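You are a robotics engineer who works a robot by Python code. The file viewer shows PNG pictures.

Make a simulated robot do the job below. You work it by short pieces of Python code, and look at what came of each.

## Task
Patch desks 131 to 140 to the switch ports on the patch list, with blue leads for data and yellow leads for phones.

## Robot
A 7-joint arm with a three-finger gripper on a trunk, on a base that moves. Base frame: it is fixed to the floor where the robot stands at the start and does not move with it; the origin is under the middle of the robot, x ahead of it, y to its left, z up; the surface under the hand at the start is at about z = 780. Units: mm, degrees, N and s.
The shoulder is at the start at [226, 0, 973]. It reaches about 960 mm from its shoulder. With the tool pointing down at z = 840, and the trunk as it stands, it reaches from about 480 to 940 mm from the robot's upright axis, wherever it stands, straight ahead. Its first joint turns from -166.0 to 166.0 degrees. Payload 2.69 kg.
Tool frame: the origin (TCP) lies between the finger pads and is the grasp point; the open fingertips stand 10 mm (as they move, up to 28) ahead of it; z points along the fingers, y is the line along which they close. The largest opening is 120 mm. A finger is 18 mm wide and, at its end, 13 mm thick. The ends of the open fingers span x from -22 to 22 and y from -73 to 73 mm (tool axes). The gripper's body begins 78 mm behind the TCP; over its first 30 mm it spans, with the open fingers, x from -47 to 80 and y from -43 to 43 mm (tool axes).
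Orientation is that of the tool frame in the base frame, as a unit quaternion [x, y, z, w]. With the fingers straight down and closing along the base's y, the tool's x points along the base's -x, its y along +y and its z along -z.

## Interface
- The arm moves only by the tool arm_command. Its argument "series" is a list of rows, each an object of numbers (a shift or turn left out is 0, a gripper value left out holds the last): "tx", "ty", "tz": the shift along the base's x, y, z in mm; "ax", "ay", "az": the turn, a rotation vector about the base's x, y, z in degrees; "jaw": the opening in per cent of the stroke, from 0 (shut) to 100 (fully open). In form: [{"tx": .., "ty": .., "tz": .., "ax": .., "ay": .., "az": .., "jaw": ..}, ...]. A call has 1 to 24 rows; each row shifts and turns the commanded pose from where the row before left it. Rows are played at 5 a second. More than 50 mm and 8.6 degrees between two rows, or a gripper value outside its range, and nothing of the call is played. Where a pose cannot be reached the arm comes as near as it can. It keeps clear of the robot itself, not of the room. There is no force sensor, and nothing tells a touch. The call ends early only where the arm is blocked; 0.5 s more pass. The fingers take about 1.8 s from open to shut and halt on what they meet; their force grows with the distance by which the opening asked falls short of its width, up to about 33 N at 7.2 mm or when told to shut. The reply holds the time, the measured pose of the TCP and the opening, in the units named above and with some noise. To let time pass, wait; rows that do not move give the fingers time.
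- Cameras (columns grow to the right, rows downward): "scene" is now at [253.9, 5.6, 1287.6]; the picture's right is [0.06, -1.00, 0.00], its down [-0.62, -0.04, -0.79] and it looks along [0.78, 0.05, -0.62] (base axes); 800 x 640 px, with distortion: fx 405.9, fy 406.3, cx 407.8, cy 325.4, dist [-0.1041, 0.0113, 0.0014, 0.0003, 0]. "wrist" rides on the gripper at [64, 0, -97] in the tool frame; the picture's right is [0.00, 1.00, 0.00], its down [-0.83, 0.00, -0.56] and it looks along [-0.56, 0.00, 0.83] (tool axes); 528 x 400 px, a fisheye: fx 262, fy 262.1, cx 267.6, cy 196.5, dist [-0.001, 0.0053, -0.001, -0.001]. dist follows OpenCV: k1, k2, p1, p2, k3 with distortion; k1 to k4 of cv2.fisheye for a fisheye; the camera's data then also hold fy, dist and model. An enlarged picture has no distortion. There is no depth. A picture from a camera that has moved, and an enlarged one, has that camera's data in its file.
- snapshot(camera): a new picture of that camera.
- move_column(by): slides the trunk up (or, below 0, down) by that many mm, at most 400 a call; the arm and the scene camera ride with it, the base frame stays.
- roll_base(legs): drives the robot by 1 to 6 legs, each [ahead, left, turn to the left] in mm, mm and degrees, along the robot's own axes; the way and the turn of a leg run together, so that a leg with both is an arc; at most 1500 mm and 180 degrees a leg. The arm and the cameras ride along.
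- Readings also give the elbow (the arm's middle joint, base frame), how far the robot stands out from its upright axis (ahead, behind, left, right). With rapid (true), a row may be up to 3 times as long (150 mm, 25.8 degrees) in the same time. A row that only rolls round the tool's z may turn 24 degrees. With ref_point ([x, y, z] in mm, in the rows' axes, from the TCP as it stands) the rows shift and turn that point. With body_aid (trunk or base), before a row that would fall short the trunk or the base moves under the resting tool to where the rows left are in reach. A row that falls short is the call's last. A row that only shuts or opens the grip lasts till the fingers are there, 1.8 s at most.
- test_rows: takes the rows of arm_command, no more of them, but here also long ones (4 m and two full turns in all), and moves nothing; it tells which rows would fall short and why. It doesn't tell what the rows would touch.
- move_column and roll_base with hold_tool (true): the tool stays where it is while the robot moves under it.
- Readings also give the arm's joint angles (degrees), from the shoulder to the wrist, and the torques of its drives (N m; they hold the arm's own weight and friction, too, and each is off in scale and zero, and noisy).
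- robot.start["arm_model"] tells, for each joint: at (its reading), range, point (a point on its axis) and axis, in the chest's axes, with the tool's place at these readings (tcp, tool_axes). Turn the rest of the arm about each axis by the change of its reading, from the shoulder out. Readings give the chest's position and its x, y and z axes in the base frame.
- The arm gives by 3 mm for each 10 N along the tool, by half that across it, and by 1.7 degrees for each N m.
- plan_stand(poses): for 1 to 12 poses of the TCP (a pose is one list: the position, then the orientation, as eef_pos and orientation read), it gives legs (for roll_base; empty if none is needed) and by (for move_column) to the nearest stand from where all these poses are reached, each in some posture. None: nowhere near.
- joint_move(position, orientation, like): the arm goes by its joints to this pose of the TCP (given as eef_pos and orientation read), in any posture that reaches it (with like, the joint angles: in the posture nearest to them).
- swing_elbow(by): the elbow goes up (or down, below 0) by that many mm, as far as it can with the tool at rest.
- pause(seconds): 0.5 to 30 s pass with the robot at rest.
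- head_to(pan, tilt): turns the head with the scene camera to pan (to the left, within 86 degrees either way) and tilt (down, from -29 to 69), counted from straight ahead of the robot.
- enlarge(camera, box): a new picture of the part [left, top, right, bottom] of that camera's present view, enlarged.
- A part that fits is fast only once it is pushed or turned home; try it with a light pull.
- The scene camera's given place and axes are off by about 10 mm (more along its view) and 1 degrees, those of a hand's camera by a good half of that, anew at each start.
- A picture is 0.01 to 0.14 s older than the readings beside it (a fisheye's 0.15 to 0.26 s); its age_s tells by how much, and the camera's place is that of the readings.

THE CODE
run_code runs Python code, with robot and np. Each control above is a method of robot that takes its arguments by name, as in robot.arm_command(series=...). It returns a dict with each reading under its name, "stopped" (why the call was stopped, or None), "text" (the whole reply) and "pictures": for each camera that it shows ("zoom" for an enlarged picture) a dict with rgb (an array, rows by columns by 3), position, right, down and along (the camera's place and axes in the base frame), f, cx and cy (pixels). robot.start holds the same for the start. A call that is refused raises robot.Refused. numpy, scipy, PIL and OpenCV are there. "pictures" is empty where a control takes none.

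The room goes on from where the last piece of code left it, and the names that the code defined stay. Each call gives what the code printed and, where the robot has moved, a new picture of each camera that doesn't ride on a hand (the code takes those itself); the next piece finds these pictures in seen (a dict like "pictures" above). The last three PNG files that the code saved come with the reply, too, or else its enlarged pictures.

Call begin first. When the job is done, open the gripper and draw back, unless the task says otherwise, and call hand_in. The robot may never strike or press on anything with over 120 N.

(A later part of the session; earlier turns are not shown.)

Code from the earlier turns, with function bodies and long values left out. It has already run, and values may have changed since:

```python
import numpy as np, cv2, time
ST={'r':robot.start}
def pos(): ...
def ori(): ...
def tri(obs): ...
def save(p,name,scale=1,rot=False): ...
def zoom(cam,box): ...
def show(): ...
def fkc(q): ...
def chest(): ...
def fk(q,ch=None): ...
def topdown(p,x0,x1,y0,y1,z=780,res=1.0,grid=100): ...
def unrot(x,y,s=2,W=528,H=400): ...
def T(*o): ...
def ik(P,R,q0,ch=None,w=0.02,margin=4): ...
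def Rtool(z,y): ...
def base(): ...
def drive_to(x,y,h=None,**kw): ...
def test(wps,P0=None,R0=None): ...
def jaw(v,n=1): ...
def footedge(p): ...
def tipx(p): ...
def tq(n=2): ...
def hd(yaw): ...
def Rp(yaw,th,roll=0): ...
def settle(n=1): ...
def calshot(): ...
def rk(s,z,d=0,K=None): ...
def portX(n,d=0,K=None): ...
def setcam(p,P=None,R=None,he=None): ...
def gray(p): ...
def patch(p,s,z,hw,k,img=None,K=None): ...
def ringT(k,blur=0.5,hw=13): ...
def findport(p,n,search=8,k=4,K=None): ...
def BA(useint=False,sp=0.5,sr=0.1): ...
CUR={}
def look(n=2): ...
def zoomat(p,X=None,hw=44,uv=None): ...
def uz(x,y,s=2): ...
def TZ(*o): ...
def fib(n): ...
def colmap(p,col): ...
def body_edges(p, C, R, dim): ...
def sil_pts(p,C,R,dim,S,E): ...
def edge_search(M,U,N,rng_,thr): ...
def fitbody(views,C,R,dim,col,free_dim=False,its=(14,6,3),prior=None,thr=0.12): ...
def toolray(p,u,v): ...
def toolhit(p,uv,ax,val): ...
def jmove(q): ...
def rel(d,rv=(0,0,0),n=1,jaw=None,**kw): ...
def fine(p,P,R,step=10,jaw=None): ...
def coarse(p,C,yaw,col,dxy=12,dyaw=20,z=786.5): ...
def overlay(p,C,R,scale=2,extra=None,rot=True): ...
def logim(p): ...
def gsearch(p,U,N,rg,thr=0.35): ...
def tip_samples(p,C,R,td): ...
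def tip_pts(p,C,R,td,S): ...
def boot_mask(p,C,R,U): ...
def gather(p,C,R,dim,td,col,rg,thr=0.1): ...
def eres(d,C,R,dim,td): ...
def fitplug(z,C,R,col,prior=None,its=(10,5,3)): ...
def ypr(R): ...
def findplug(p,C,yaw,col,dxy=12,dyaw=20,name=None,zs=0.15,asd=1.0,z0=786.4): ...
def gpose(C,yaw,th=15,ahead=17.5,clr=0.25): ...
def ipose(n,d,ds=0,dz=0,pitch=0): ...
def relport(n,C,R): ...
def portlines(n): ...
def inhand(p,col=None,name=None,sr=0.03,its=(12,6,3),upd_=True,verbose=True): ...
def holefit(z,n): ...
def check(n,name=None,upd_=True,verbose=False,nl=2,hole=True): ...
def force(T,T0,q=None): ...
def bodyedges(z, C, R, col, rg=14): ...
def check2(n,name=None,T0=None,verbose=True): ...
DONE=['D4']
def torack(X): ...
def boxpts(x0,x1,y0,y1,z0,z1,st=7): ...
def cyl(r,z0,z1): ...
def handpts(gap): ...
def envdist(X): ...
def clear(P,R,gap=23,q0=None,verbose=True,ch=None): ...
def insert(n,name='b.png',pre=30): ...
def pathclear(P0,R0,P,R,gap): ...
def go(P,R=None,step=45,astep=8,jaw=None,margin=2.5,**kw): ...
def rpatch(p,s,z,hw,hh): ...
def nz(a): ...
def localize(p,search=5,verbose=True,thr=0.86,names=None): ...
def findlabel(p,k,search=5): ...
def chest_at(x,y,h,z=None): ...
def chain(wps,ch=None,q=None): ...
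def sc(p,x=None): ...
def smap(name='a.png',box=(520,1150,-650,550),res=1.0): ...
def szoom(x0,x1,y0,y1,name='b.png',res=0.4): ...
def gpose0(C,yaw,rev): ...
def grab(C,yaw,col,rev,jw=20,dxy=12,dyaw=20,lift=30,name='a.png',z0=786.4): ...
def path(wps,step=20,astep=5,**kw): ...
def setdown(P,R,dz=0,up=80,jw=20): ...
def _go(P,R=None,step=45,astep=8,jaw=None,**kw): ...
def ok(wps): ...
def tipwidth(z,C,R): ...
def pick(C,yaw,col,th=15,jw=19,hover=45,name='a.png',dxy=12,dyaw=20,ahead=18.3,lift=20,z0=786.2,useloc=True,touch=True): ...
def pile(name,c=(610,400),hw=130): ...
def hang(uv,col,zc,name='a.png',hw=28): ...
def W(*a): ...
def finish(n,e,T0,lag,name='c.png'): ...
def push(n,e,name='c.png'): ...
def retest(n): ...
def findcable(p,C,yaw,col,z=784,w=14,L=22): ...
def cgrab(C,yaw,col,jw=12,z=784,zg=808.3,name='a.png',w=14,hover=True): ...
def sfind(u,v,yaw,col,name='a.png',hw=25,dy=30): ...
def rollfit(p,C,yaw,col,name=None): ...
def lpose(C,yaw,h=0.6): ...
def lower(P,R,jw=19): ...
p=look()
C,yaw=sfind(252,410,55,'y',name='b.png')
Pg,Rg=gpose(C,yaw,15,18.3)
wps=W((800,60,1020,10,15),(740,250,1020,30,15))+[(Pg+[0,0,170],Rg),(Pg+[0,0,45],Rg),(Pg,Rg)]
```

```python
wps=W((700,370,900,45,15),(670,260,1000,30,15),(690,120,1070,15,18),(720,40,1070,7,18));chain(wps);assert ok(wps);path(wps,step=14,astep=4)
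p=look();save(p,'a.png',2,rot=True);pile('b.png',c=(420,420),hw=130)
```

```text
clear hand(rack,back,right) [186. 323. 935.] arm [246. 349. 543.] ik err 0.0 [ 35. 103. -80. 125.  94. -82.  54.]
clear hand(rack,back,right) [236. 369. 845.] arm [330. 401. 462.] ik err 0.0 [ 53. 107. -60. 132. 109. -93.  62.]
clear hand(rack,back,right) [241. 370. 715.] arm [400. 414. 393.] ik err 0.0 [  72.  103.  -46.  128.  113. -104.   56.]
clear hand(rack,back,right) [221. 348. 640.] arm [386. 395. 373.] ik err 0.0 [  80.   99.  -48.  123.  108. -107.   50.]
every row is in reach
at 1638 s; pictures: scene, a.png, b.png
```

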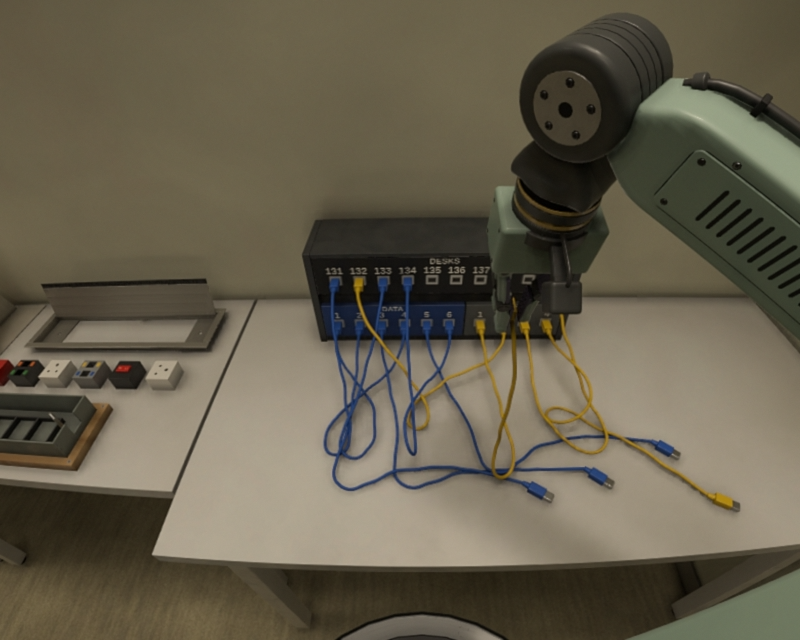

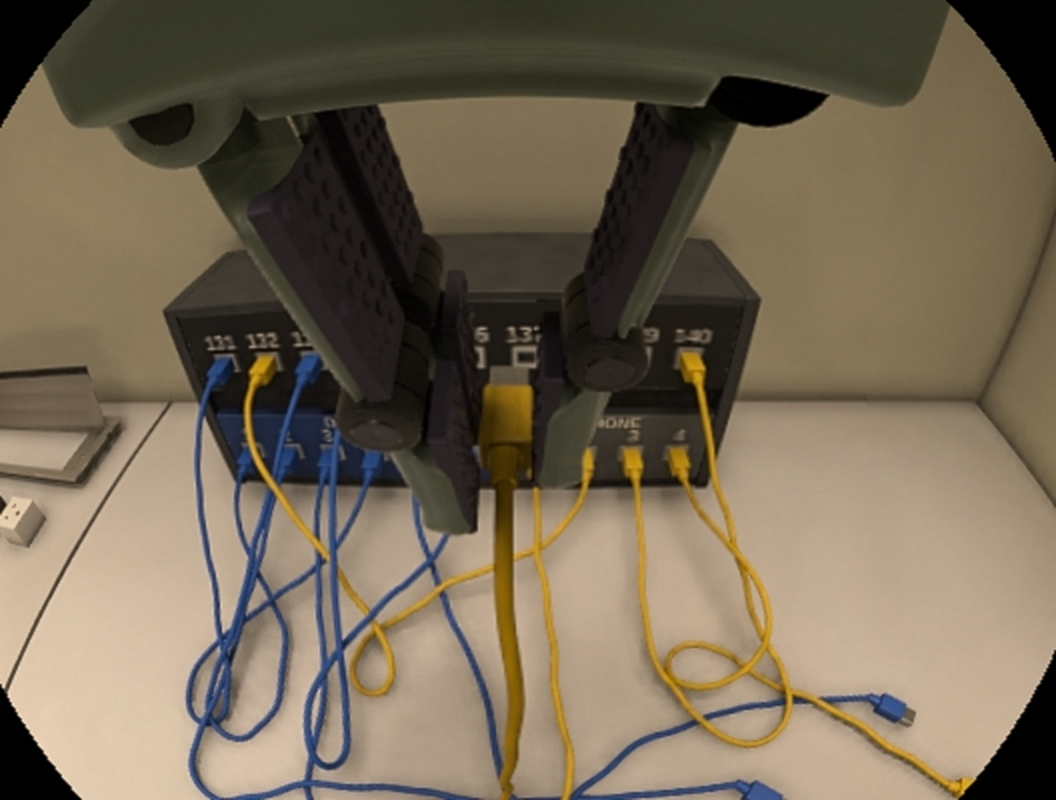

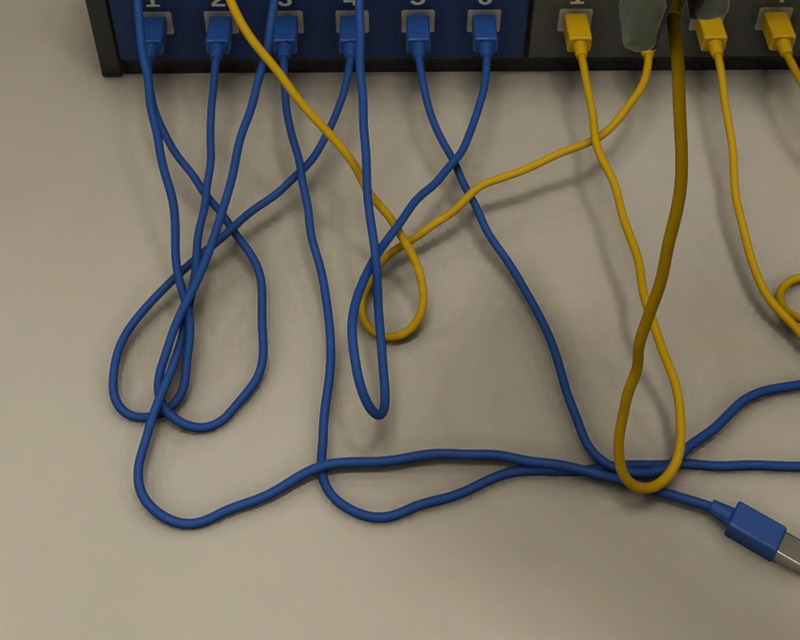

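```python
wps=W((800,48,1000,7,16))+[ipose('137',60),ipose('137',45)];chain(wps+[ipose('137',-13.3)]);assert ok(wps);path(wps,step=15,astep=4)
print(insert('137'));print(DONE)
```

```text
clear hand(rack,back,right) [129. 268. 638.] arm [276. 307. 385.] ik err 0.0 [ 76. 102. -66. 117. 101. -94.  44.]
clear hand(rack,back,right) [ 75. 214. 633.] arm [205. 248. 395.] ik err 0.0 [ 70.  99. -74. 109.  95. -91.  40.]
clear hand(rack,back,right) [ 60. 199. 633.] arm [196. 233. 401.] ik err 0.0 [ 68.  99. -74. 106.  94. -90.  39.]
clear hand(rack,back,right) [  2. 141. 633.] arm [166. 175. 426.] ik err 0.0 [ 60. 100. -77.  94.  92. -90.  34.]
every row is in reach
  in hand: moved [0.16 0.01 0.18] [0.19 0.47 0.  ] tool [-11.31   1.    29.22] n83+21 tipmed0.08 med0.38
137 d,s,z [28.26 -1.25 -0.96] ypr [-0.15  0.35  0.2 ] tool [-11.31   1.    29.22] np 15 hole [nan nan nan] T [ 1.5  26.24  8.19 -1.11 -0.35  0.39]
137 d,s,z [ 5.62  0.46 -0.23] ypr [ 0.17 -0.84 -0.28] tool [-11.11   0.95  29.35] np 17 hole [ 0.37 -0.52  0.1 ] T [ 1.33 26.73  8.15 -1.27 -0.42  0.43]
137 d,s,z [ 1.83 -0.52 -0.01] ypr [ 0.13 -0.07  0.25] tool [-11.06   0.94  29.38] np 18 hole [ 0.37 -0.53  0.05] T [ 1.52 27.74  8.25 -1.32 -0.35  0.41]
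137 d,s,z [0.84 0.41 0.  ] ypr [-0.07 -0.09  0.26] tool [-11.06   0.93  29.39] np 17 hole [ 0.32 -0.46  0.17] T [ 1.59 27.44  8.12 -1.17 -0.4   0.42]
137 d,s,z [ 1.83  0.39 -0.16] ypr [-0.3  -0.13  0.25] tool [-11.06   1.03  29.4 ] np 17 hole [ 0.34 -0.48  0.09] T [ 1.39 27.48  8.32 -1.22 -0.36  0.41]
137 d,s,z [ 1.81  0.4  -0.16] ypr [-0.22 -0.1   0.26] tool [-11.07   1.    29.39] np 17 hole [ 0.33 -0.48  0.07] T [ 1.46 27.67  8.46 -1.34 -0.37  0.43]
137 d,s,z [ 1.79 -0.51  0.76] ypr [ 0.03 -0.06  0.25] tool [-11.08   0.97  29.4 ] np 17 hole [ 0.36 -0.53  0.12] T [ 1.16 27.48  8.1  -1.32 -0.41  0.46]
137 d,s,z [ 1.8   0.42 -0.28] ypr [-0.16 -0.09  0.25] tool [-11.08   0.96  29.4 ] np 17 hole [ 0.33 -0.48  0.11] T [ 1.31 27.55  8.3  -1.28 -0.36  0.42]
137 d,s,z [ 0.18  0.82 -0.24] ypr [-0.16 -0.11  0.26] slip [-0.05  0.48] np 17 F [ 0.05 -0.01 -0.02]
137 d,s,z [-2.65  0.24 -0.12] ypr [-0.18 -0.08  0.24] slip [ 0.45 -0.04] np 17 F [ 0.57 -0.01 -0.22]
137 d,s,z [-3.91  0.32 -0.08] ypr [-0.15  0.1   0.29] slip [ 0.47 -0.02] np 17 F [ 3.61 -0.33  0.  ]
137 d,s,z [-6.75  0.29 -0.07] ypr [-0.16  0.18  0.29] slip [0.47 0.62] np 17 F [ 4.93 -0.03  0.22]
137 d,s,z [-8.53  0.32 -0.08] ypr [-0.18  0.5   0.22] slip [0.47 0.61] np 17 F [10.82  0.92 -0.24]
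137 d,s,z [-11.77   0.23  -0.07] ypr [-0.04  0.31  0.33] slip [1.13 0.65] np 17 F [ 9.45 -0.89 -1.04]
137 d,s,z [-13.15   0.29  -0.  ] ypr [-0.19  0.3   0.26] slip [0.79 0.64] np 15 F [ 9.77  0.46 -1.89]
137 d,s,z [-13.29   0.3    0.02] ypr [-0.16  0.57  0.23] slip [0.74 0.63] np 15 F [10.73  0.48  0.38]
137 d,s,z [-13.45   0.27  -0.06] ypr [-0.04  0.91  0.22] slip [0.74 0.63] np 15 F [16.81  0.83 -0.02]
137 d,s,z [-13.47   0.27   0.07] ypr [-0.14 -0.16  0.24] slip [0.79 0.63] np 15 F [ 0.68  0.07 -1.66]
137 d,s,z [-13.34   0.27   0.07] ypr [-0.15 -0.25  0.23] slip [0.72 0.63] np 15 F [-3.7  -0.22 -0.06]
SEATED 137 depth 13.45 pull 3.7 N
True
['D4', 'D1', 'D2', '131', 'D3', '133', 'D5', 'P4', 'P3', '140', 'P2', '132', 'D6', '134', 'P1', '137']
at 1677 s; pictures: scene, b.png, c.png
```

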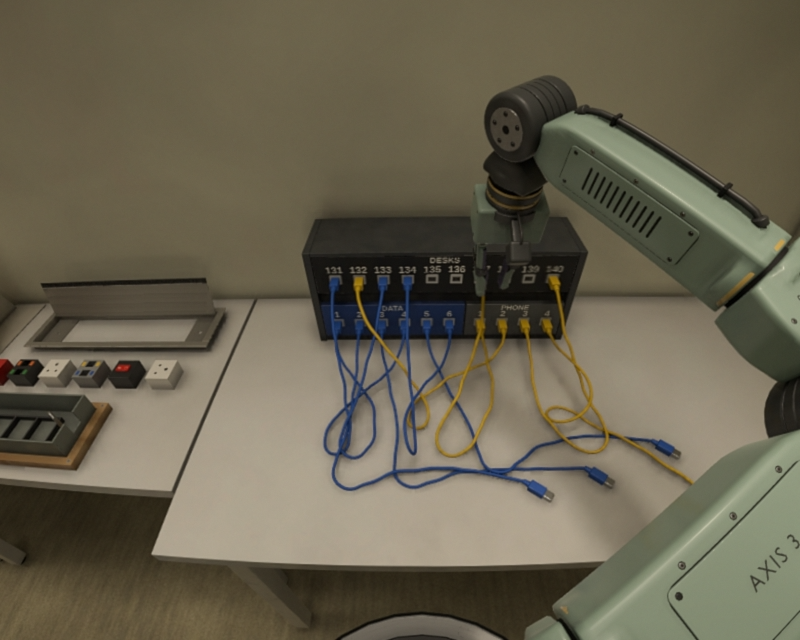

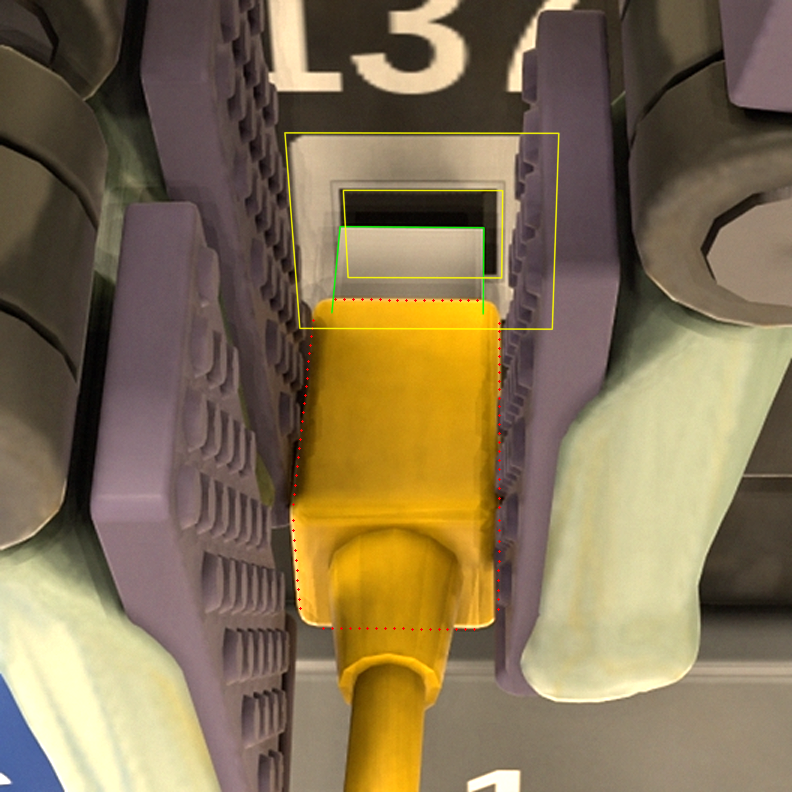

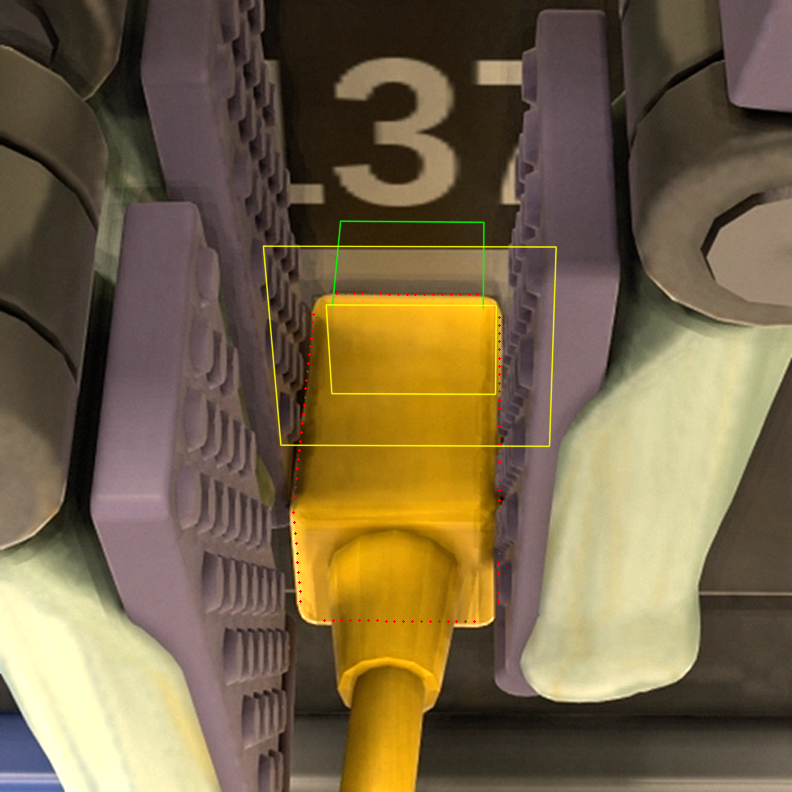

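```python
go(np.array([790,20,1060.]),Rp(5,15),step=30);drive_to(85,-120)
wps=W((790,-330,1110,0,20));chain(wps);assert ok(wps);path(wps,step=40)
S=smap('a.png');szoom(600,900,-350,60,'b.png',0.35);szoom(600,900,-50,360,'c.png',0.35)
```

```text
base [  82.4 -118.6    7.1] []
clear hand(rack,back,right) [275. 321. 267.] arm [439. 379. 196.] ik err 0.0 [  85.  106.  -60.   91.  101. -100.   20.]
every row is in reach
at 1682 s; pictures: scene, a.png, b.png, c.png
```

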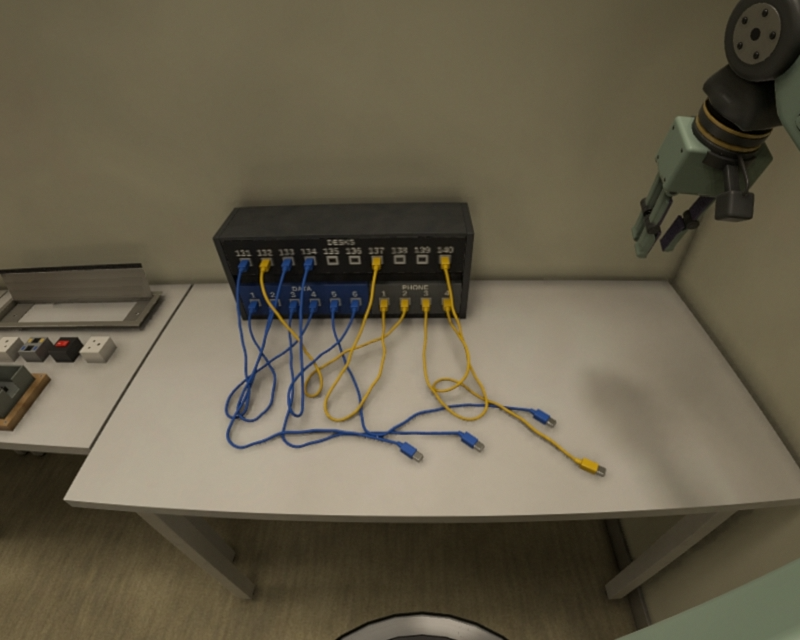

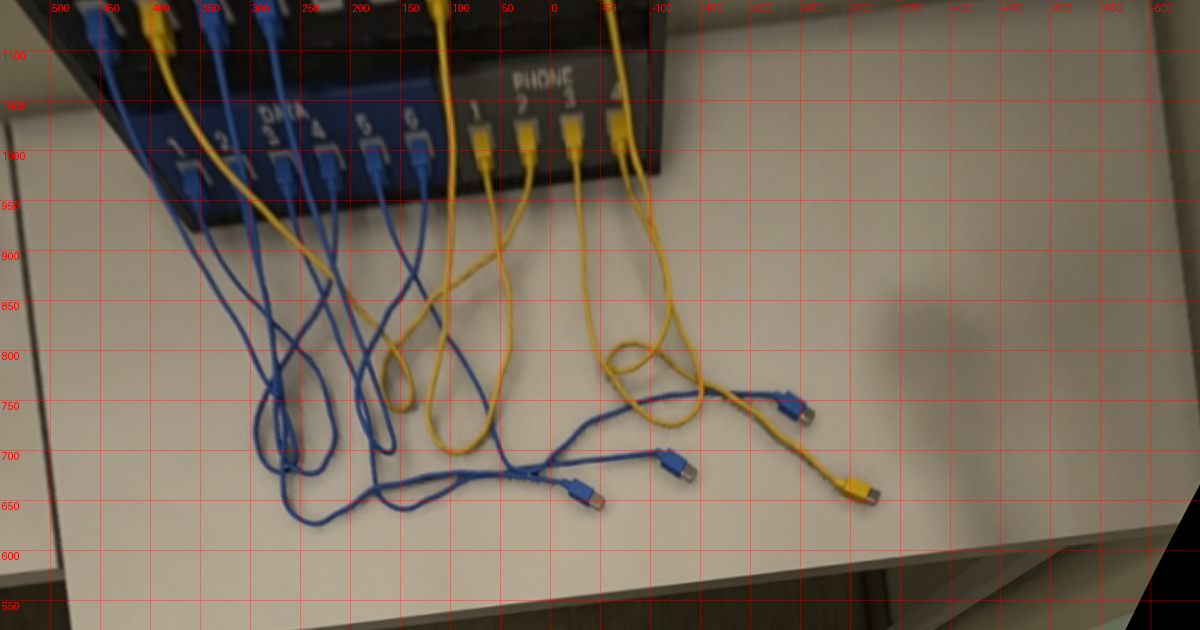

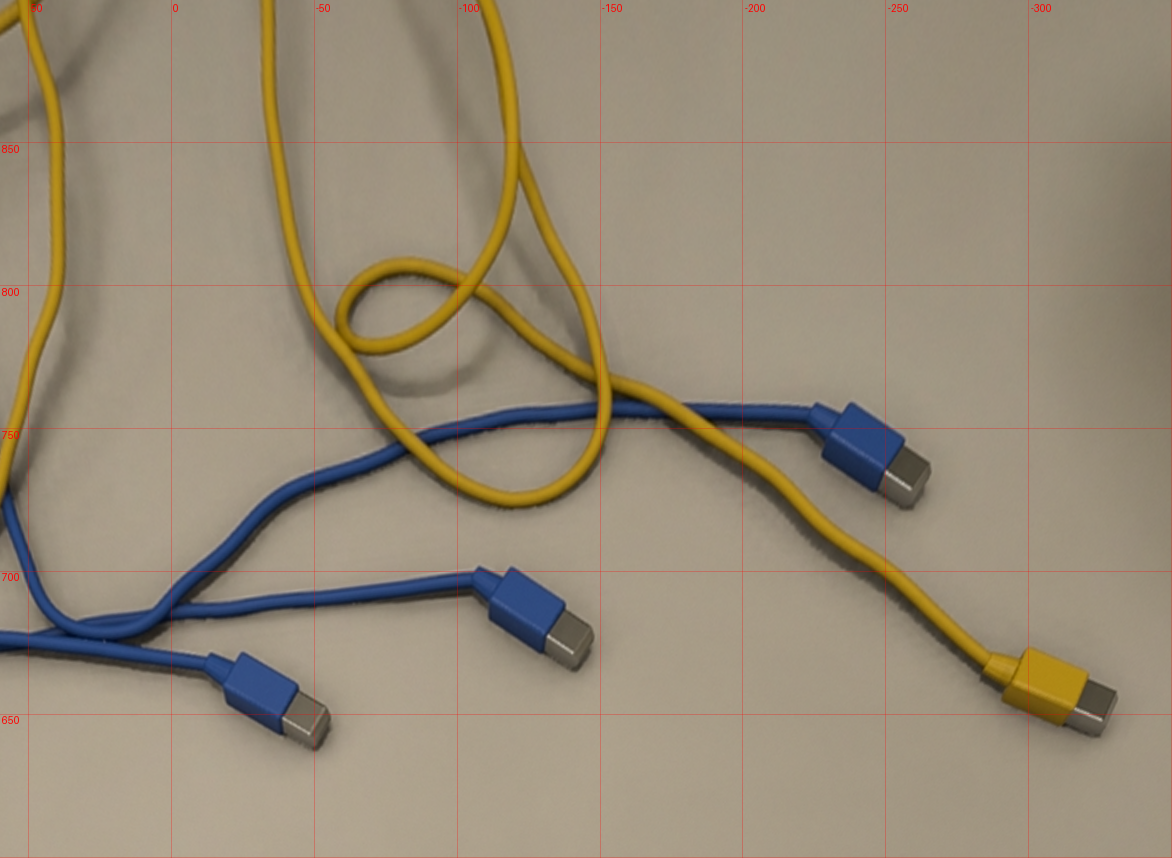

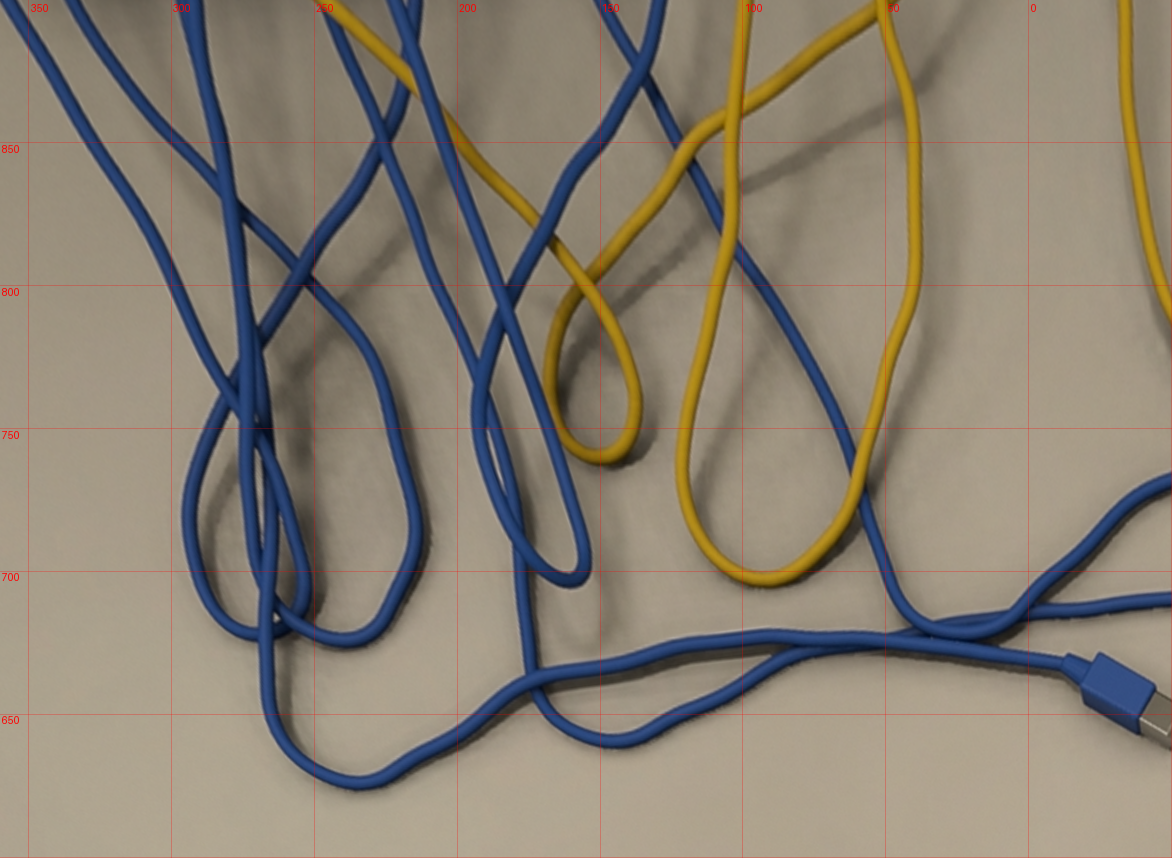

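```python
BS={}
for n,(u,v,yw,col) in dict(D2=(408,450,-122,'b'),D3=(470,440,-122,'b'),D5=(542,416,-122,'b'),P4=(591,466,-108,'y')).items():
    BS[n]=sfind(u,v,yw,col,name='a.png',hw=22)
for n,(C,yaw) in BS.items():
    Pg,Rg=gpose(C,yaw,15,18.3);wps=[(Pg+[30,0,200],Rp(-50,15)),(Pg+[0,0,120],Rg),(Pg,Rg)];print(n);chain(wps);print(ok(wps))
```

```text
[656.67 -31.89 786.46] [-120.02    0.5     0.95] n68+21 inl86 med0.10 score 2.0
[ 685.58 -124.31  786.8 ] [-123.16    1.05    1.65] n69+21 inl86 med0.12 score 1.9310346
[ 735.   -238.78  786.46] [-128.4     1.83  -26.1 ] n1+7 inl6 med0.51 score 1.6
[ 663.35 -295.27  786.69] [-114.08   -1.37   -5.02] n36+9 inl44 med0.14 score 1.8427645
D2
clear hand(rack,back,right) [234. 370. 601.] arm [344. 387. 296.] ik err 0.0 [ 59. 123. -72. 119. 114. -95. 122.]
clear hand(rack,back,right) [226. 360. 600.] arm [235. 312. 300.] ik err 65.8 [ 56. 123. -91. 113. 126. -90. 171.]
clear hand(rack,back,right) [221. 360. 600.] arm [167. 299. 334.] ik err 65.7 [  46.  123. -114.  114.  123.  -72.  171.]
would fall short: row 2, 3 (row 2: joint 2, 7 at its end (1 is at the shoulder); short by 22.0 mm and 19.0 degrees; another posture of the arm reaches the last pose; with body_aid the robot looks for a place from which the rows are in reach)
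False
D3
clear hand(rack,back,right) [216. 352. 505.] arm [330. 369. 257.] ik err 0.0 [ 72. 122. -73. 118. 111. -93. 107.]
clear hand(rack,back,right) [204. 338. 504.] arm [239. 316. 271.] ik err 24.3 [ 66. 123. -91. 114. 121. -91. 171.]
clear hand(rack,back,right) [199. 338. 504.] arm [177. 308. 290.] ik err 30.9 [  57.  123. -112.  116.  117.  -73.  171.]
would fall short: row 2, 3 (row 2: joint 2, 7 at its end (1 is at the shoulder); short by 6.0 mm and 5.0 degrees; another posture of the arm reaches the last pose; with body_aid the robot looks for a place from which the rows are in reach)
False
D5
clear hand(rack,back,right) [204. 315. 385.] arm [306. 333. 215.] ik err 0.0 [  77.  110.  -73.  107.  100. -100.   90.]
clear hand(rack,back,right) [163. 295. 383.] arm [218. 286. 233.] ik err 0.0 [ 72. 115. -90. 104. 111. -99. 166.]
clear hand(rack,back,right) [156. 295. 383.] arm [160. 286. 219.] ik err 0.0 [  70.  106. -101.  107.  100.  -90.  170.]
every row is in reach
True
P4
clear hand(rack,back,right) [295. 397. 340.] arm [373. 415. 196.] ik err 0.0 [ 93. 109. -67. 117. 103. -99.  85.]
clear hand(rack,back,right) [265. 394. 339.] arm [299. 380. 208.] ik err 0.0 [ 89. 115. -84. 118. 107. -96. 150.]
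clear hand(rack,back,right) [260. 394. 339.] arm [257. 380. 189.] ik err 0.0 [ 86. 106. -98. 122.  94. -88. 156.]
every row is in reach
True
at 1682 s; pictures: scene, a.png
```

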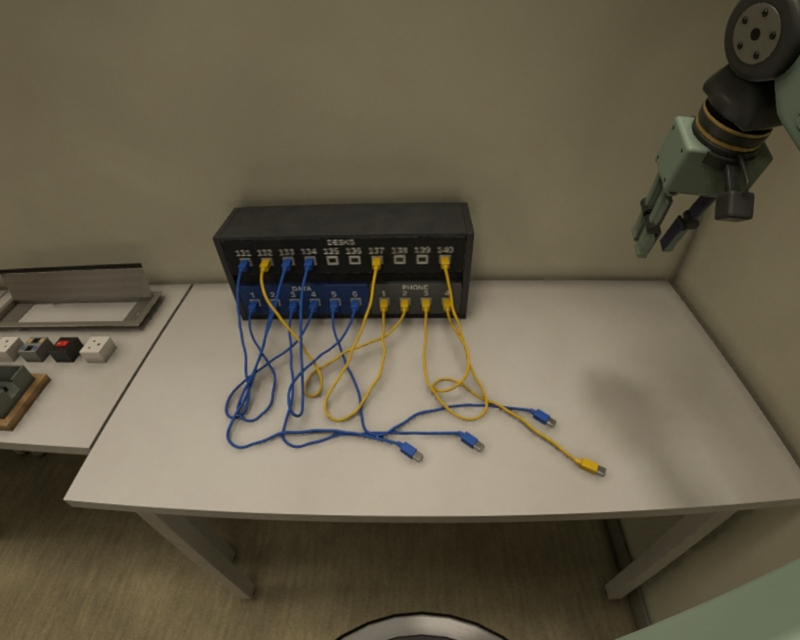

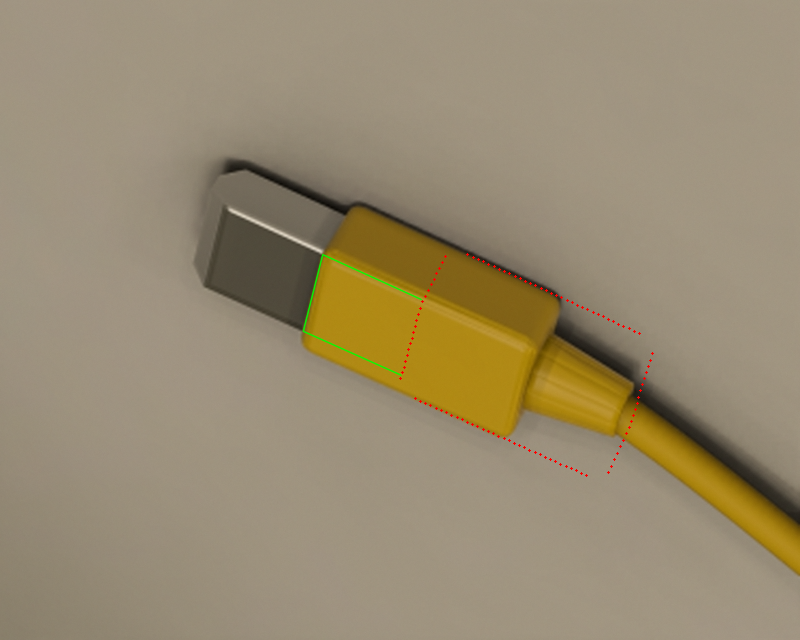

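```python
BS['D5']=(np.array([744,-243,786.]),-122);BS['P4']=(np.array([659,-308,786.]),-110)
drive_to(88,170)
C,yaw=BS['D2'];Pg,Rg=gpose(C,yaw,15,18.3);wps=[(Pg+[60,0,220],Rp(-50,15)),(Pg+[0,0,120],Rg),(Pg+[0,0,45],Rg),(Pg,Rg)];chain(wps);print(ok(wps))
print([l for l in ST['r']['text'].split('\n') if 'stand' in l])
```

```text
base [ 87.2 173.6   7.3] []
clear hand(rack,back,right) [206. 340. 598.] arm [336. 358. 483.] ik err 0.0 [  92.  109.  -67.  110.  101. -101.   80.]
clear hand(rack,back,right) [226. 360. 600.] arm [263. 347. 492.] ik err 0.0 [ 93. 114. -84. 117. 107. -97. 152.]
clear hand(rack,back,right) [221. 360. 600.] arm [228. 347. 478.] ik err 0.0 [ 91. 109. -92. 120.  99. -92. 155.]
clear hand(rack,back,right) [221. 360. 600.] arm [215. 347. 472.] ik err 0.0 [ 90. 106. -98. 121.  94. -89. 157.]
every row is in reach
True
['stands out: [709.0, 306.0, 306.0, 402.0]']
at 1685 s; pictures: scene
```

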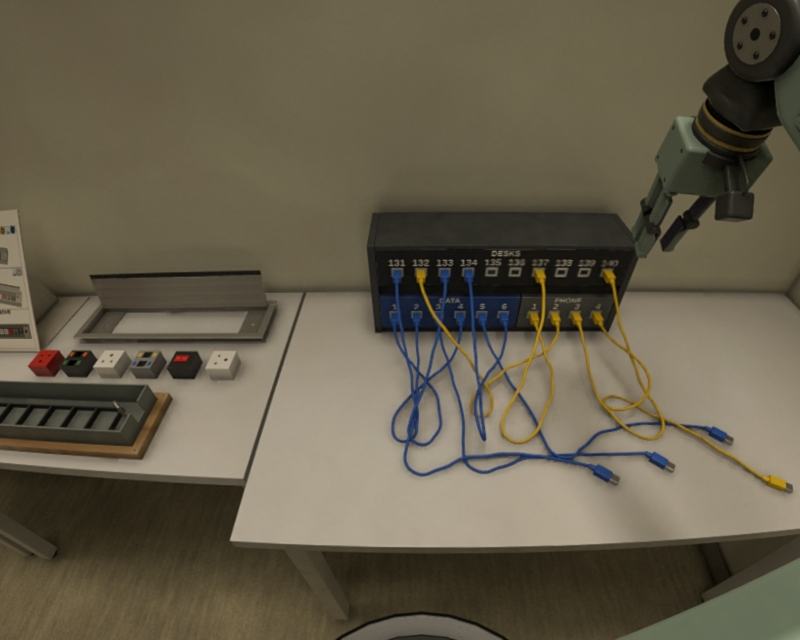

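```python
path(wps[:2],step=35,astep=8,jaw=19);pick(C,yaw,'b',jw=18)
```

```text
plug [657.5  -34.6  786.29] ypr [-120.08   -0.69   -0.44] score 2.00 n58+21 inl79 med0.19
plug [656.89 -33.29 786.04] ypr [-120.07   -0.04    0.23] score 2.00 n73+21 inl93 med0.16
plug [657.5  -34.18 786.2 ] ypr [-119.99   -0.01   -0.59] score 2.00 n69+21 inl90 med0.18
at grip: err fwd,lat,z [0.41 0.18 3.33] read z 815.6 F [  1.98   3.17 -13.25] touched False
Traceback (most recent call last):
  File "code160", line 1, in <module>
    path(wps[:2],step=35,astep=8,jaw=19);pick(C,yaw,'b',jw=18)
                                         ~~~~^^^^^^^^^^^^^^^^^
  File "code83", line 20, in pick
    if e[2]>2.5: raise RuntimeError('finger stands on something')
                 ^^^^^^^^^^^^^^^^^^^^^^^^^^^^^^^^^^^^^^^^^^^^^^^^
RuntimeError: finger stands on something
at 1696 s; pictures: scene, 3237_zoom.png, 3243_zoom.png, 3249_zoom.png
```

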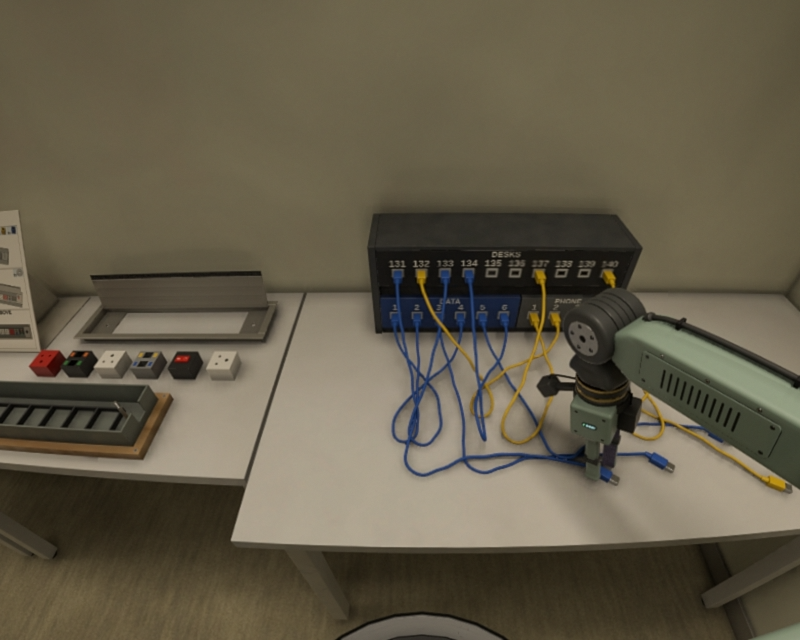

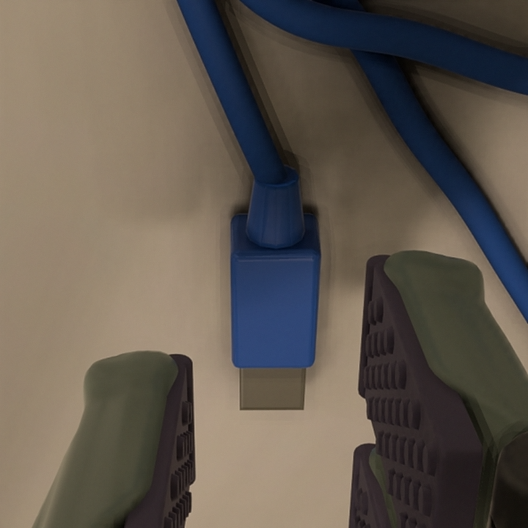

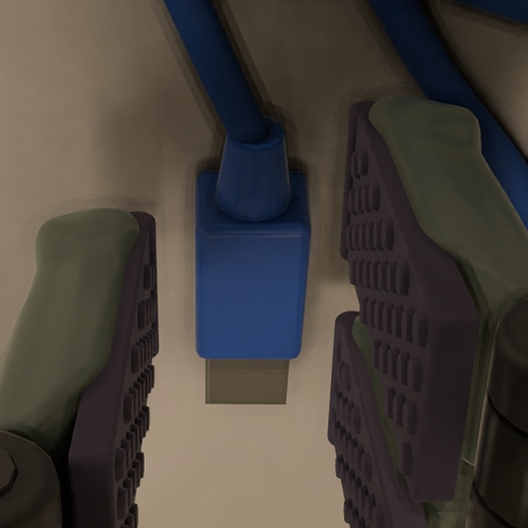

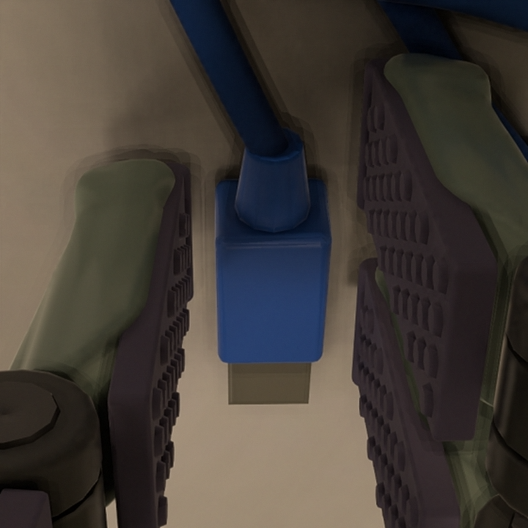

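```python
T1=CUR['T'].copy();print(T1,ST['r']['elbow'],ypr(ori()))
save(zoom('scene',[565,430,645,494]),'a.png')
for i in range(3):
    rel([0,0,2]);p=look(2);CUR['C']=p['tcp'];print(p['tcp'],CUR['T'],force(CUR['T'],T1))
save(zoomat(p,C,70),'b.png',1.5,rot=True)
```

```text
[-0.18 18.05  3.86 -0.07  0.46  0.93 -0.03] [389.6, -146.9, 1109.8] [ 59.71  15.13 179.27]
[665.3 -18.  816.2] [ 0.14 20.05  5.03 -0.54  0.06  0.59  0.03] [ 0.21 -1.28  4.19]
[664.7 -16.7 817.1] [ 1.09 22.11  6.37 -0.93 -0.31 -0.17  0.08] [-1.02 -3.12  9.9 ]
[665.8  -18.7  818.45] [ 1.43 23.45  7.06 -1.04 -0.35 -0.55  0.09] [-1.89 -3.36 13.12]
at 1701 s; pictures: scene, a.png, b.png
```

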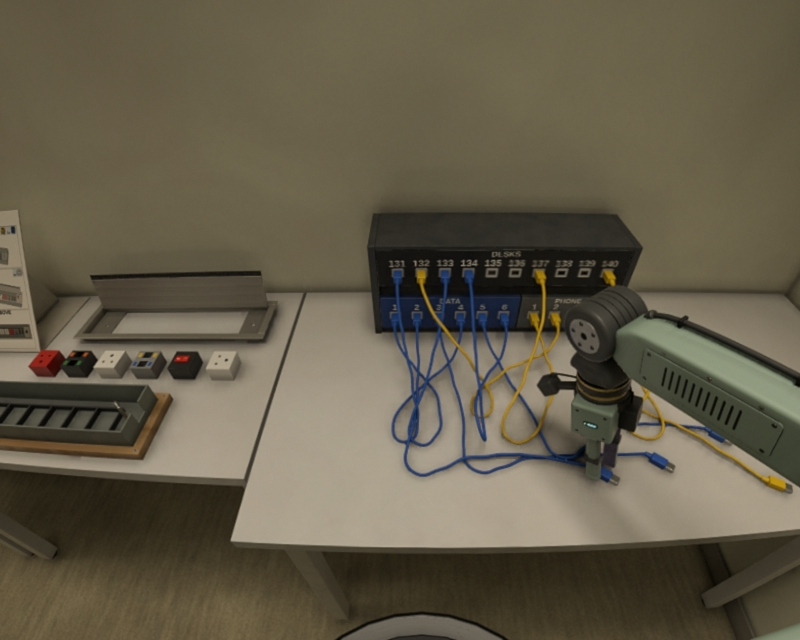

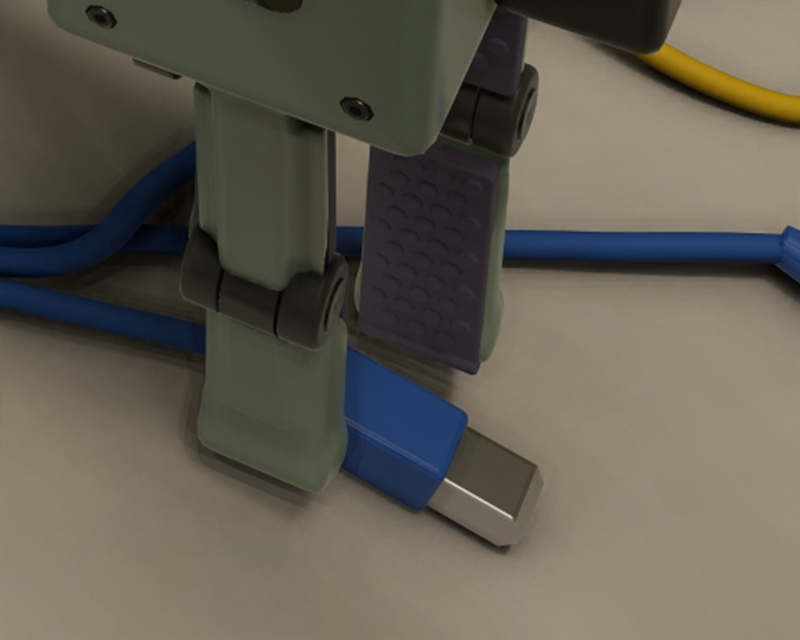

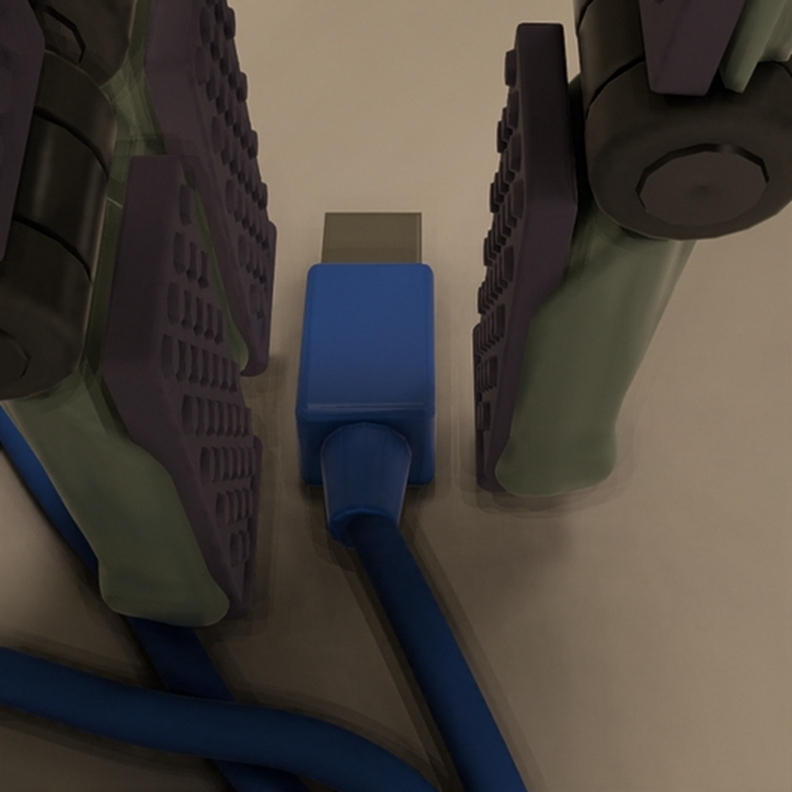

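```python
rel([0,0,-1]);jaw(0);print(ST['r']['finger_gap']);P0=pos();rel([0,0,6],n=2)
C2=np.array([635,-32,786.]);Pg,Rg=gpose(C2,-102,15,18.3);go(np.r_[Pg[:2],P0[2]+6],Rg,step=6,astep=4);p=look();fine(p,np.r_[Pg[:2],P0[2]+0.5],Rg,step=3);jaw(18);rel([0,0,30],n=3)
pick(C2,-102,'b',jw=18)
```

```text
0.0
plug [635.  -32.  786.2] ypr [-122.    0.    0.] score 0.00 n0+0 inl0 mednan
plug [635.  -32.  786.2] ypr [-128.    0.    0.] score 0.00 n0+0 inl0 mednan
plug [635.  -32.  786.2] ypr [-132.    0.    0.] score 0.00 n0+0 inl0 mednan
at grip: err fwd,lat,z [-0.79 -2.31 -0.3 ] read z 811.8 F [ 0.27  0.81 -2.34] touched True
plug [635.  -32.  786.2] ypr [-136.    0.    0.] score 0.00 n0+0 inl0 mednan
at grip: err fwd,lat,z [ 0.39 -1.71 -0.3 ] read z 813.6 F [ 0.9   0.58 -4.81] touched True
gap 0.0
  in hand: moved [-0.35 -1.47 -0.44] [0.72 0.36 0.01] tool [-10.43  -0.47  29.93] n0+12 tipmed0.35 med0.35
   plug ypr in tool [0.72 0.36 0.01]
at 1726 s; pictures: scene, a.png
```

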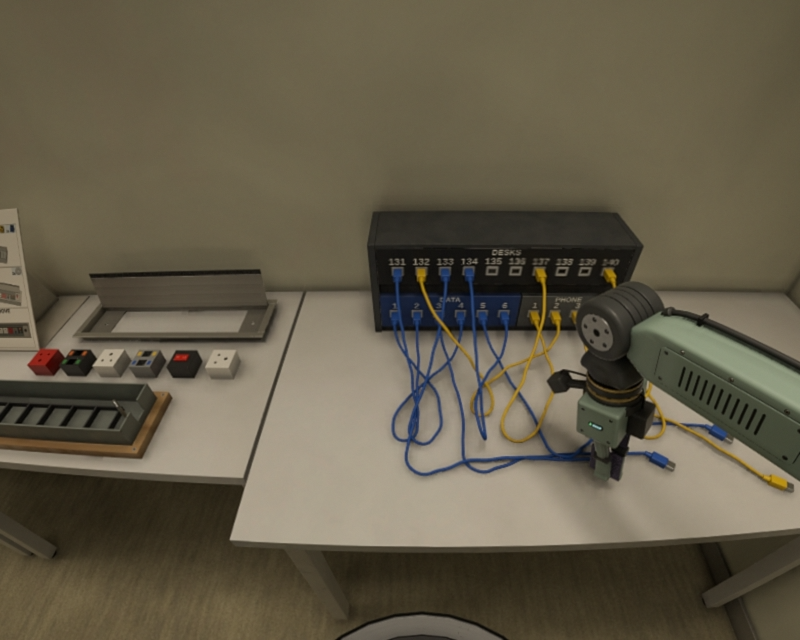

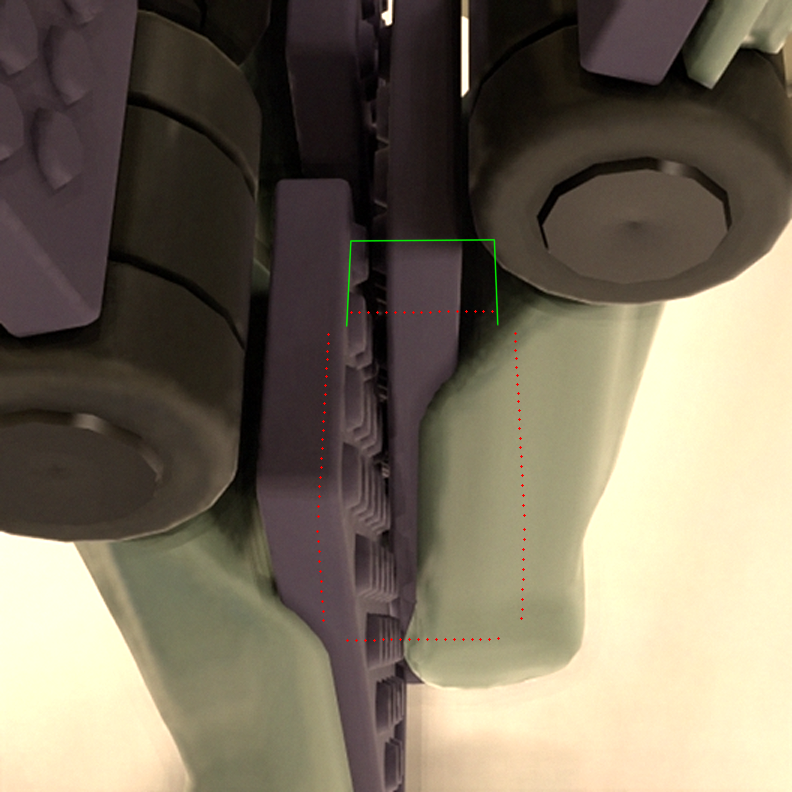

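```python
rel([0,0,60],n=3,jaw=60);go(np.array([680,-10,930.]),Rp(-110,5));p=look();save(p,'a.png',2,rot=True);save(zoomat(p,[665,-40,786],90),'b.png',1.5,rot=True)
```

```text
at 1729 s; pictures: scene, a.png, b.png
```

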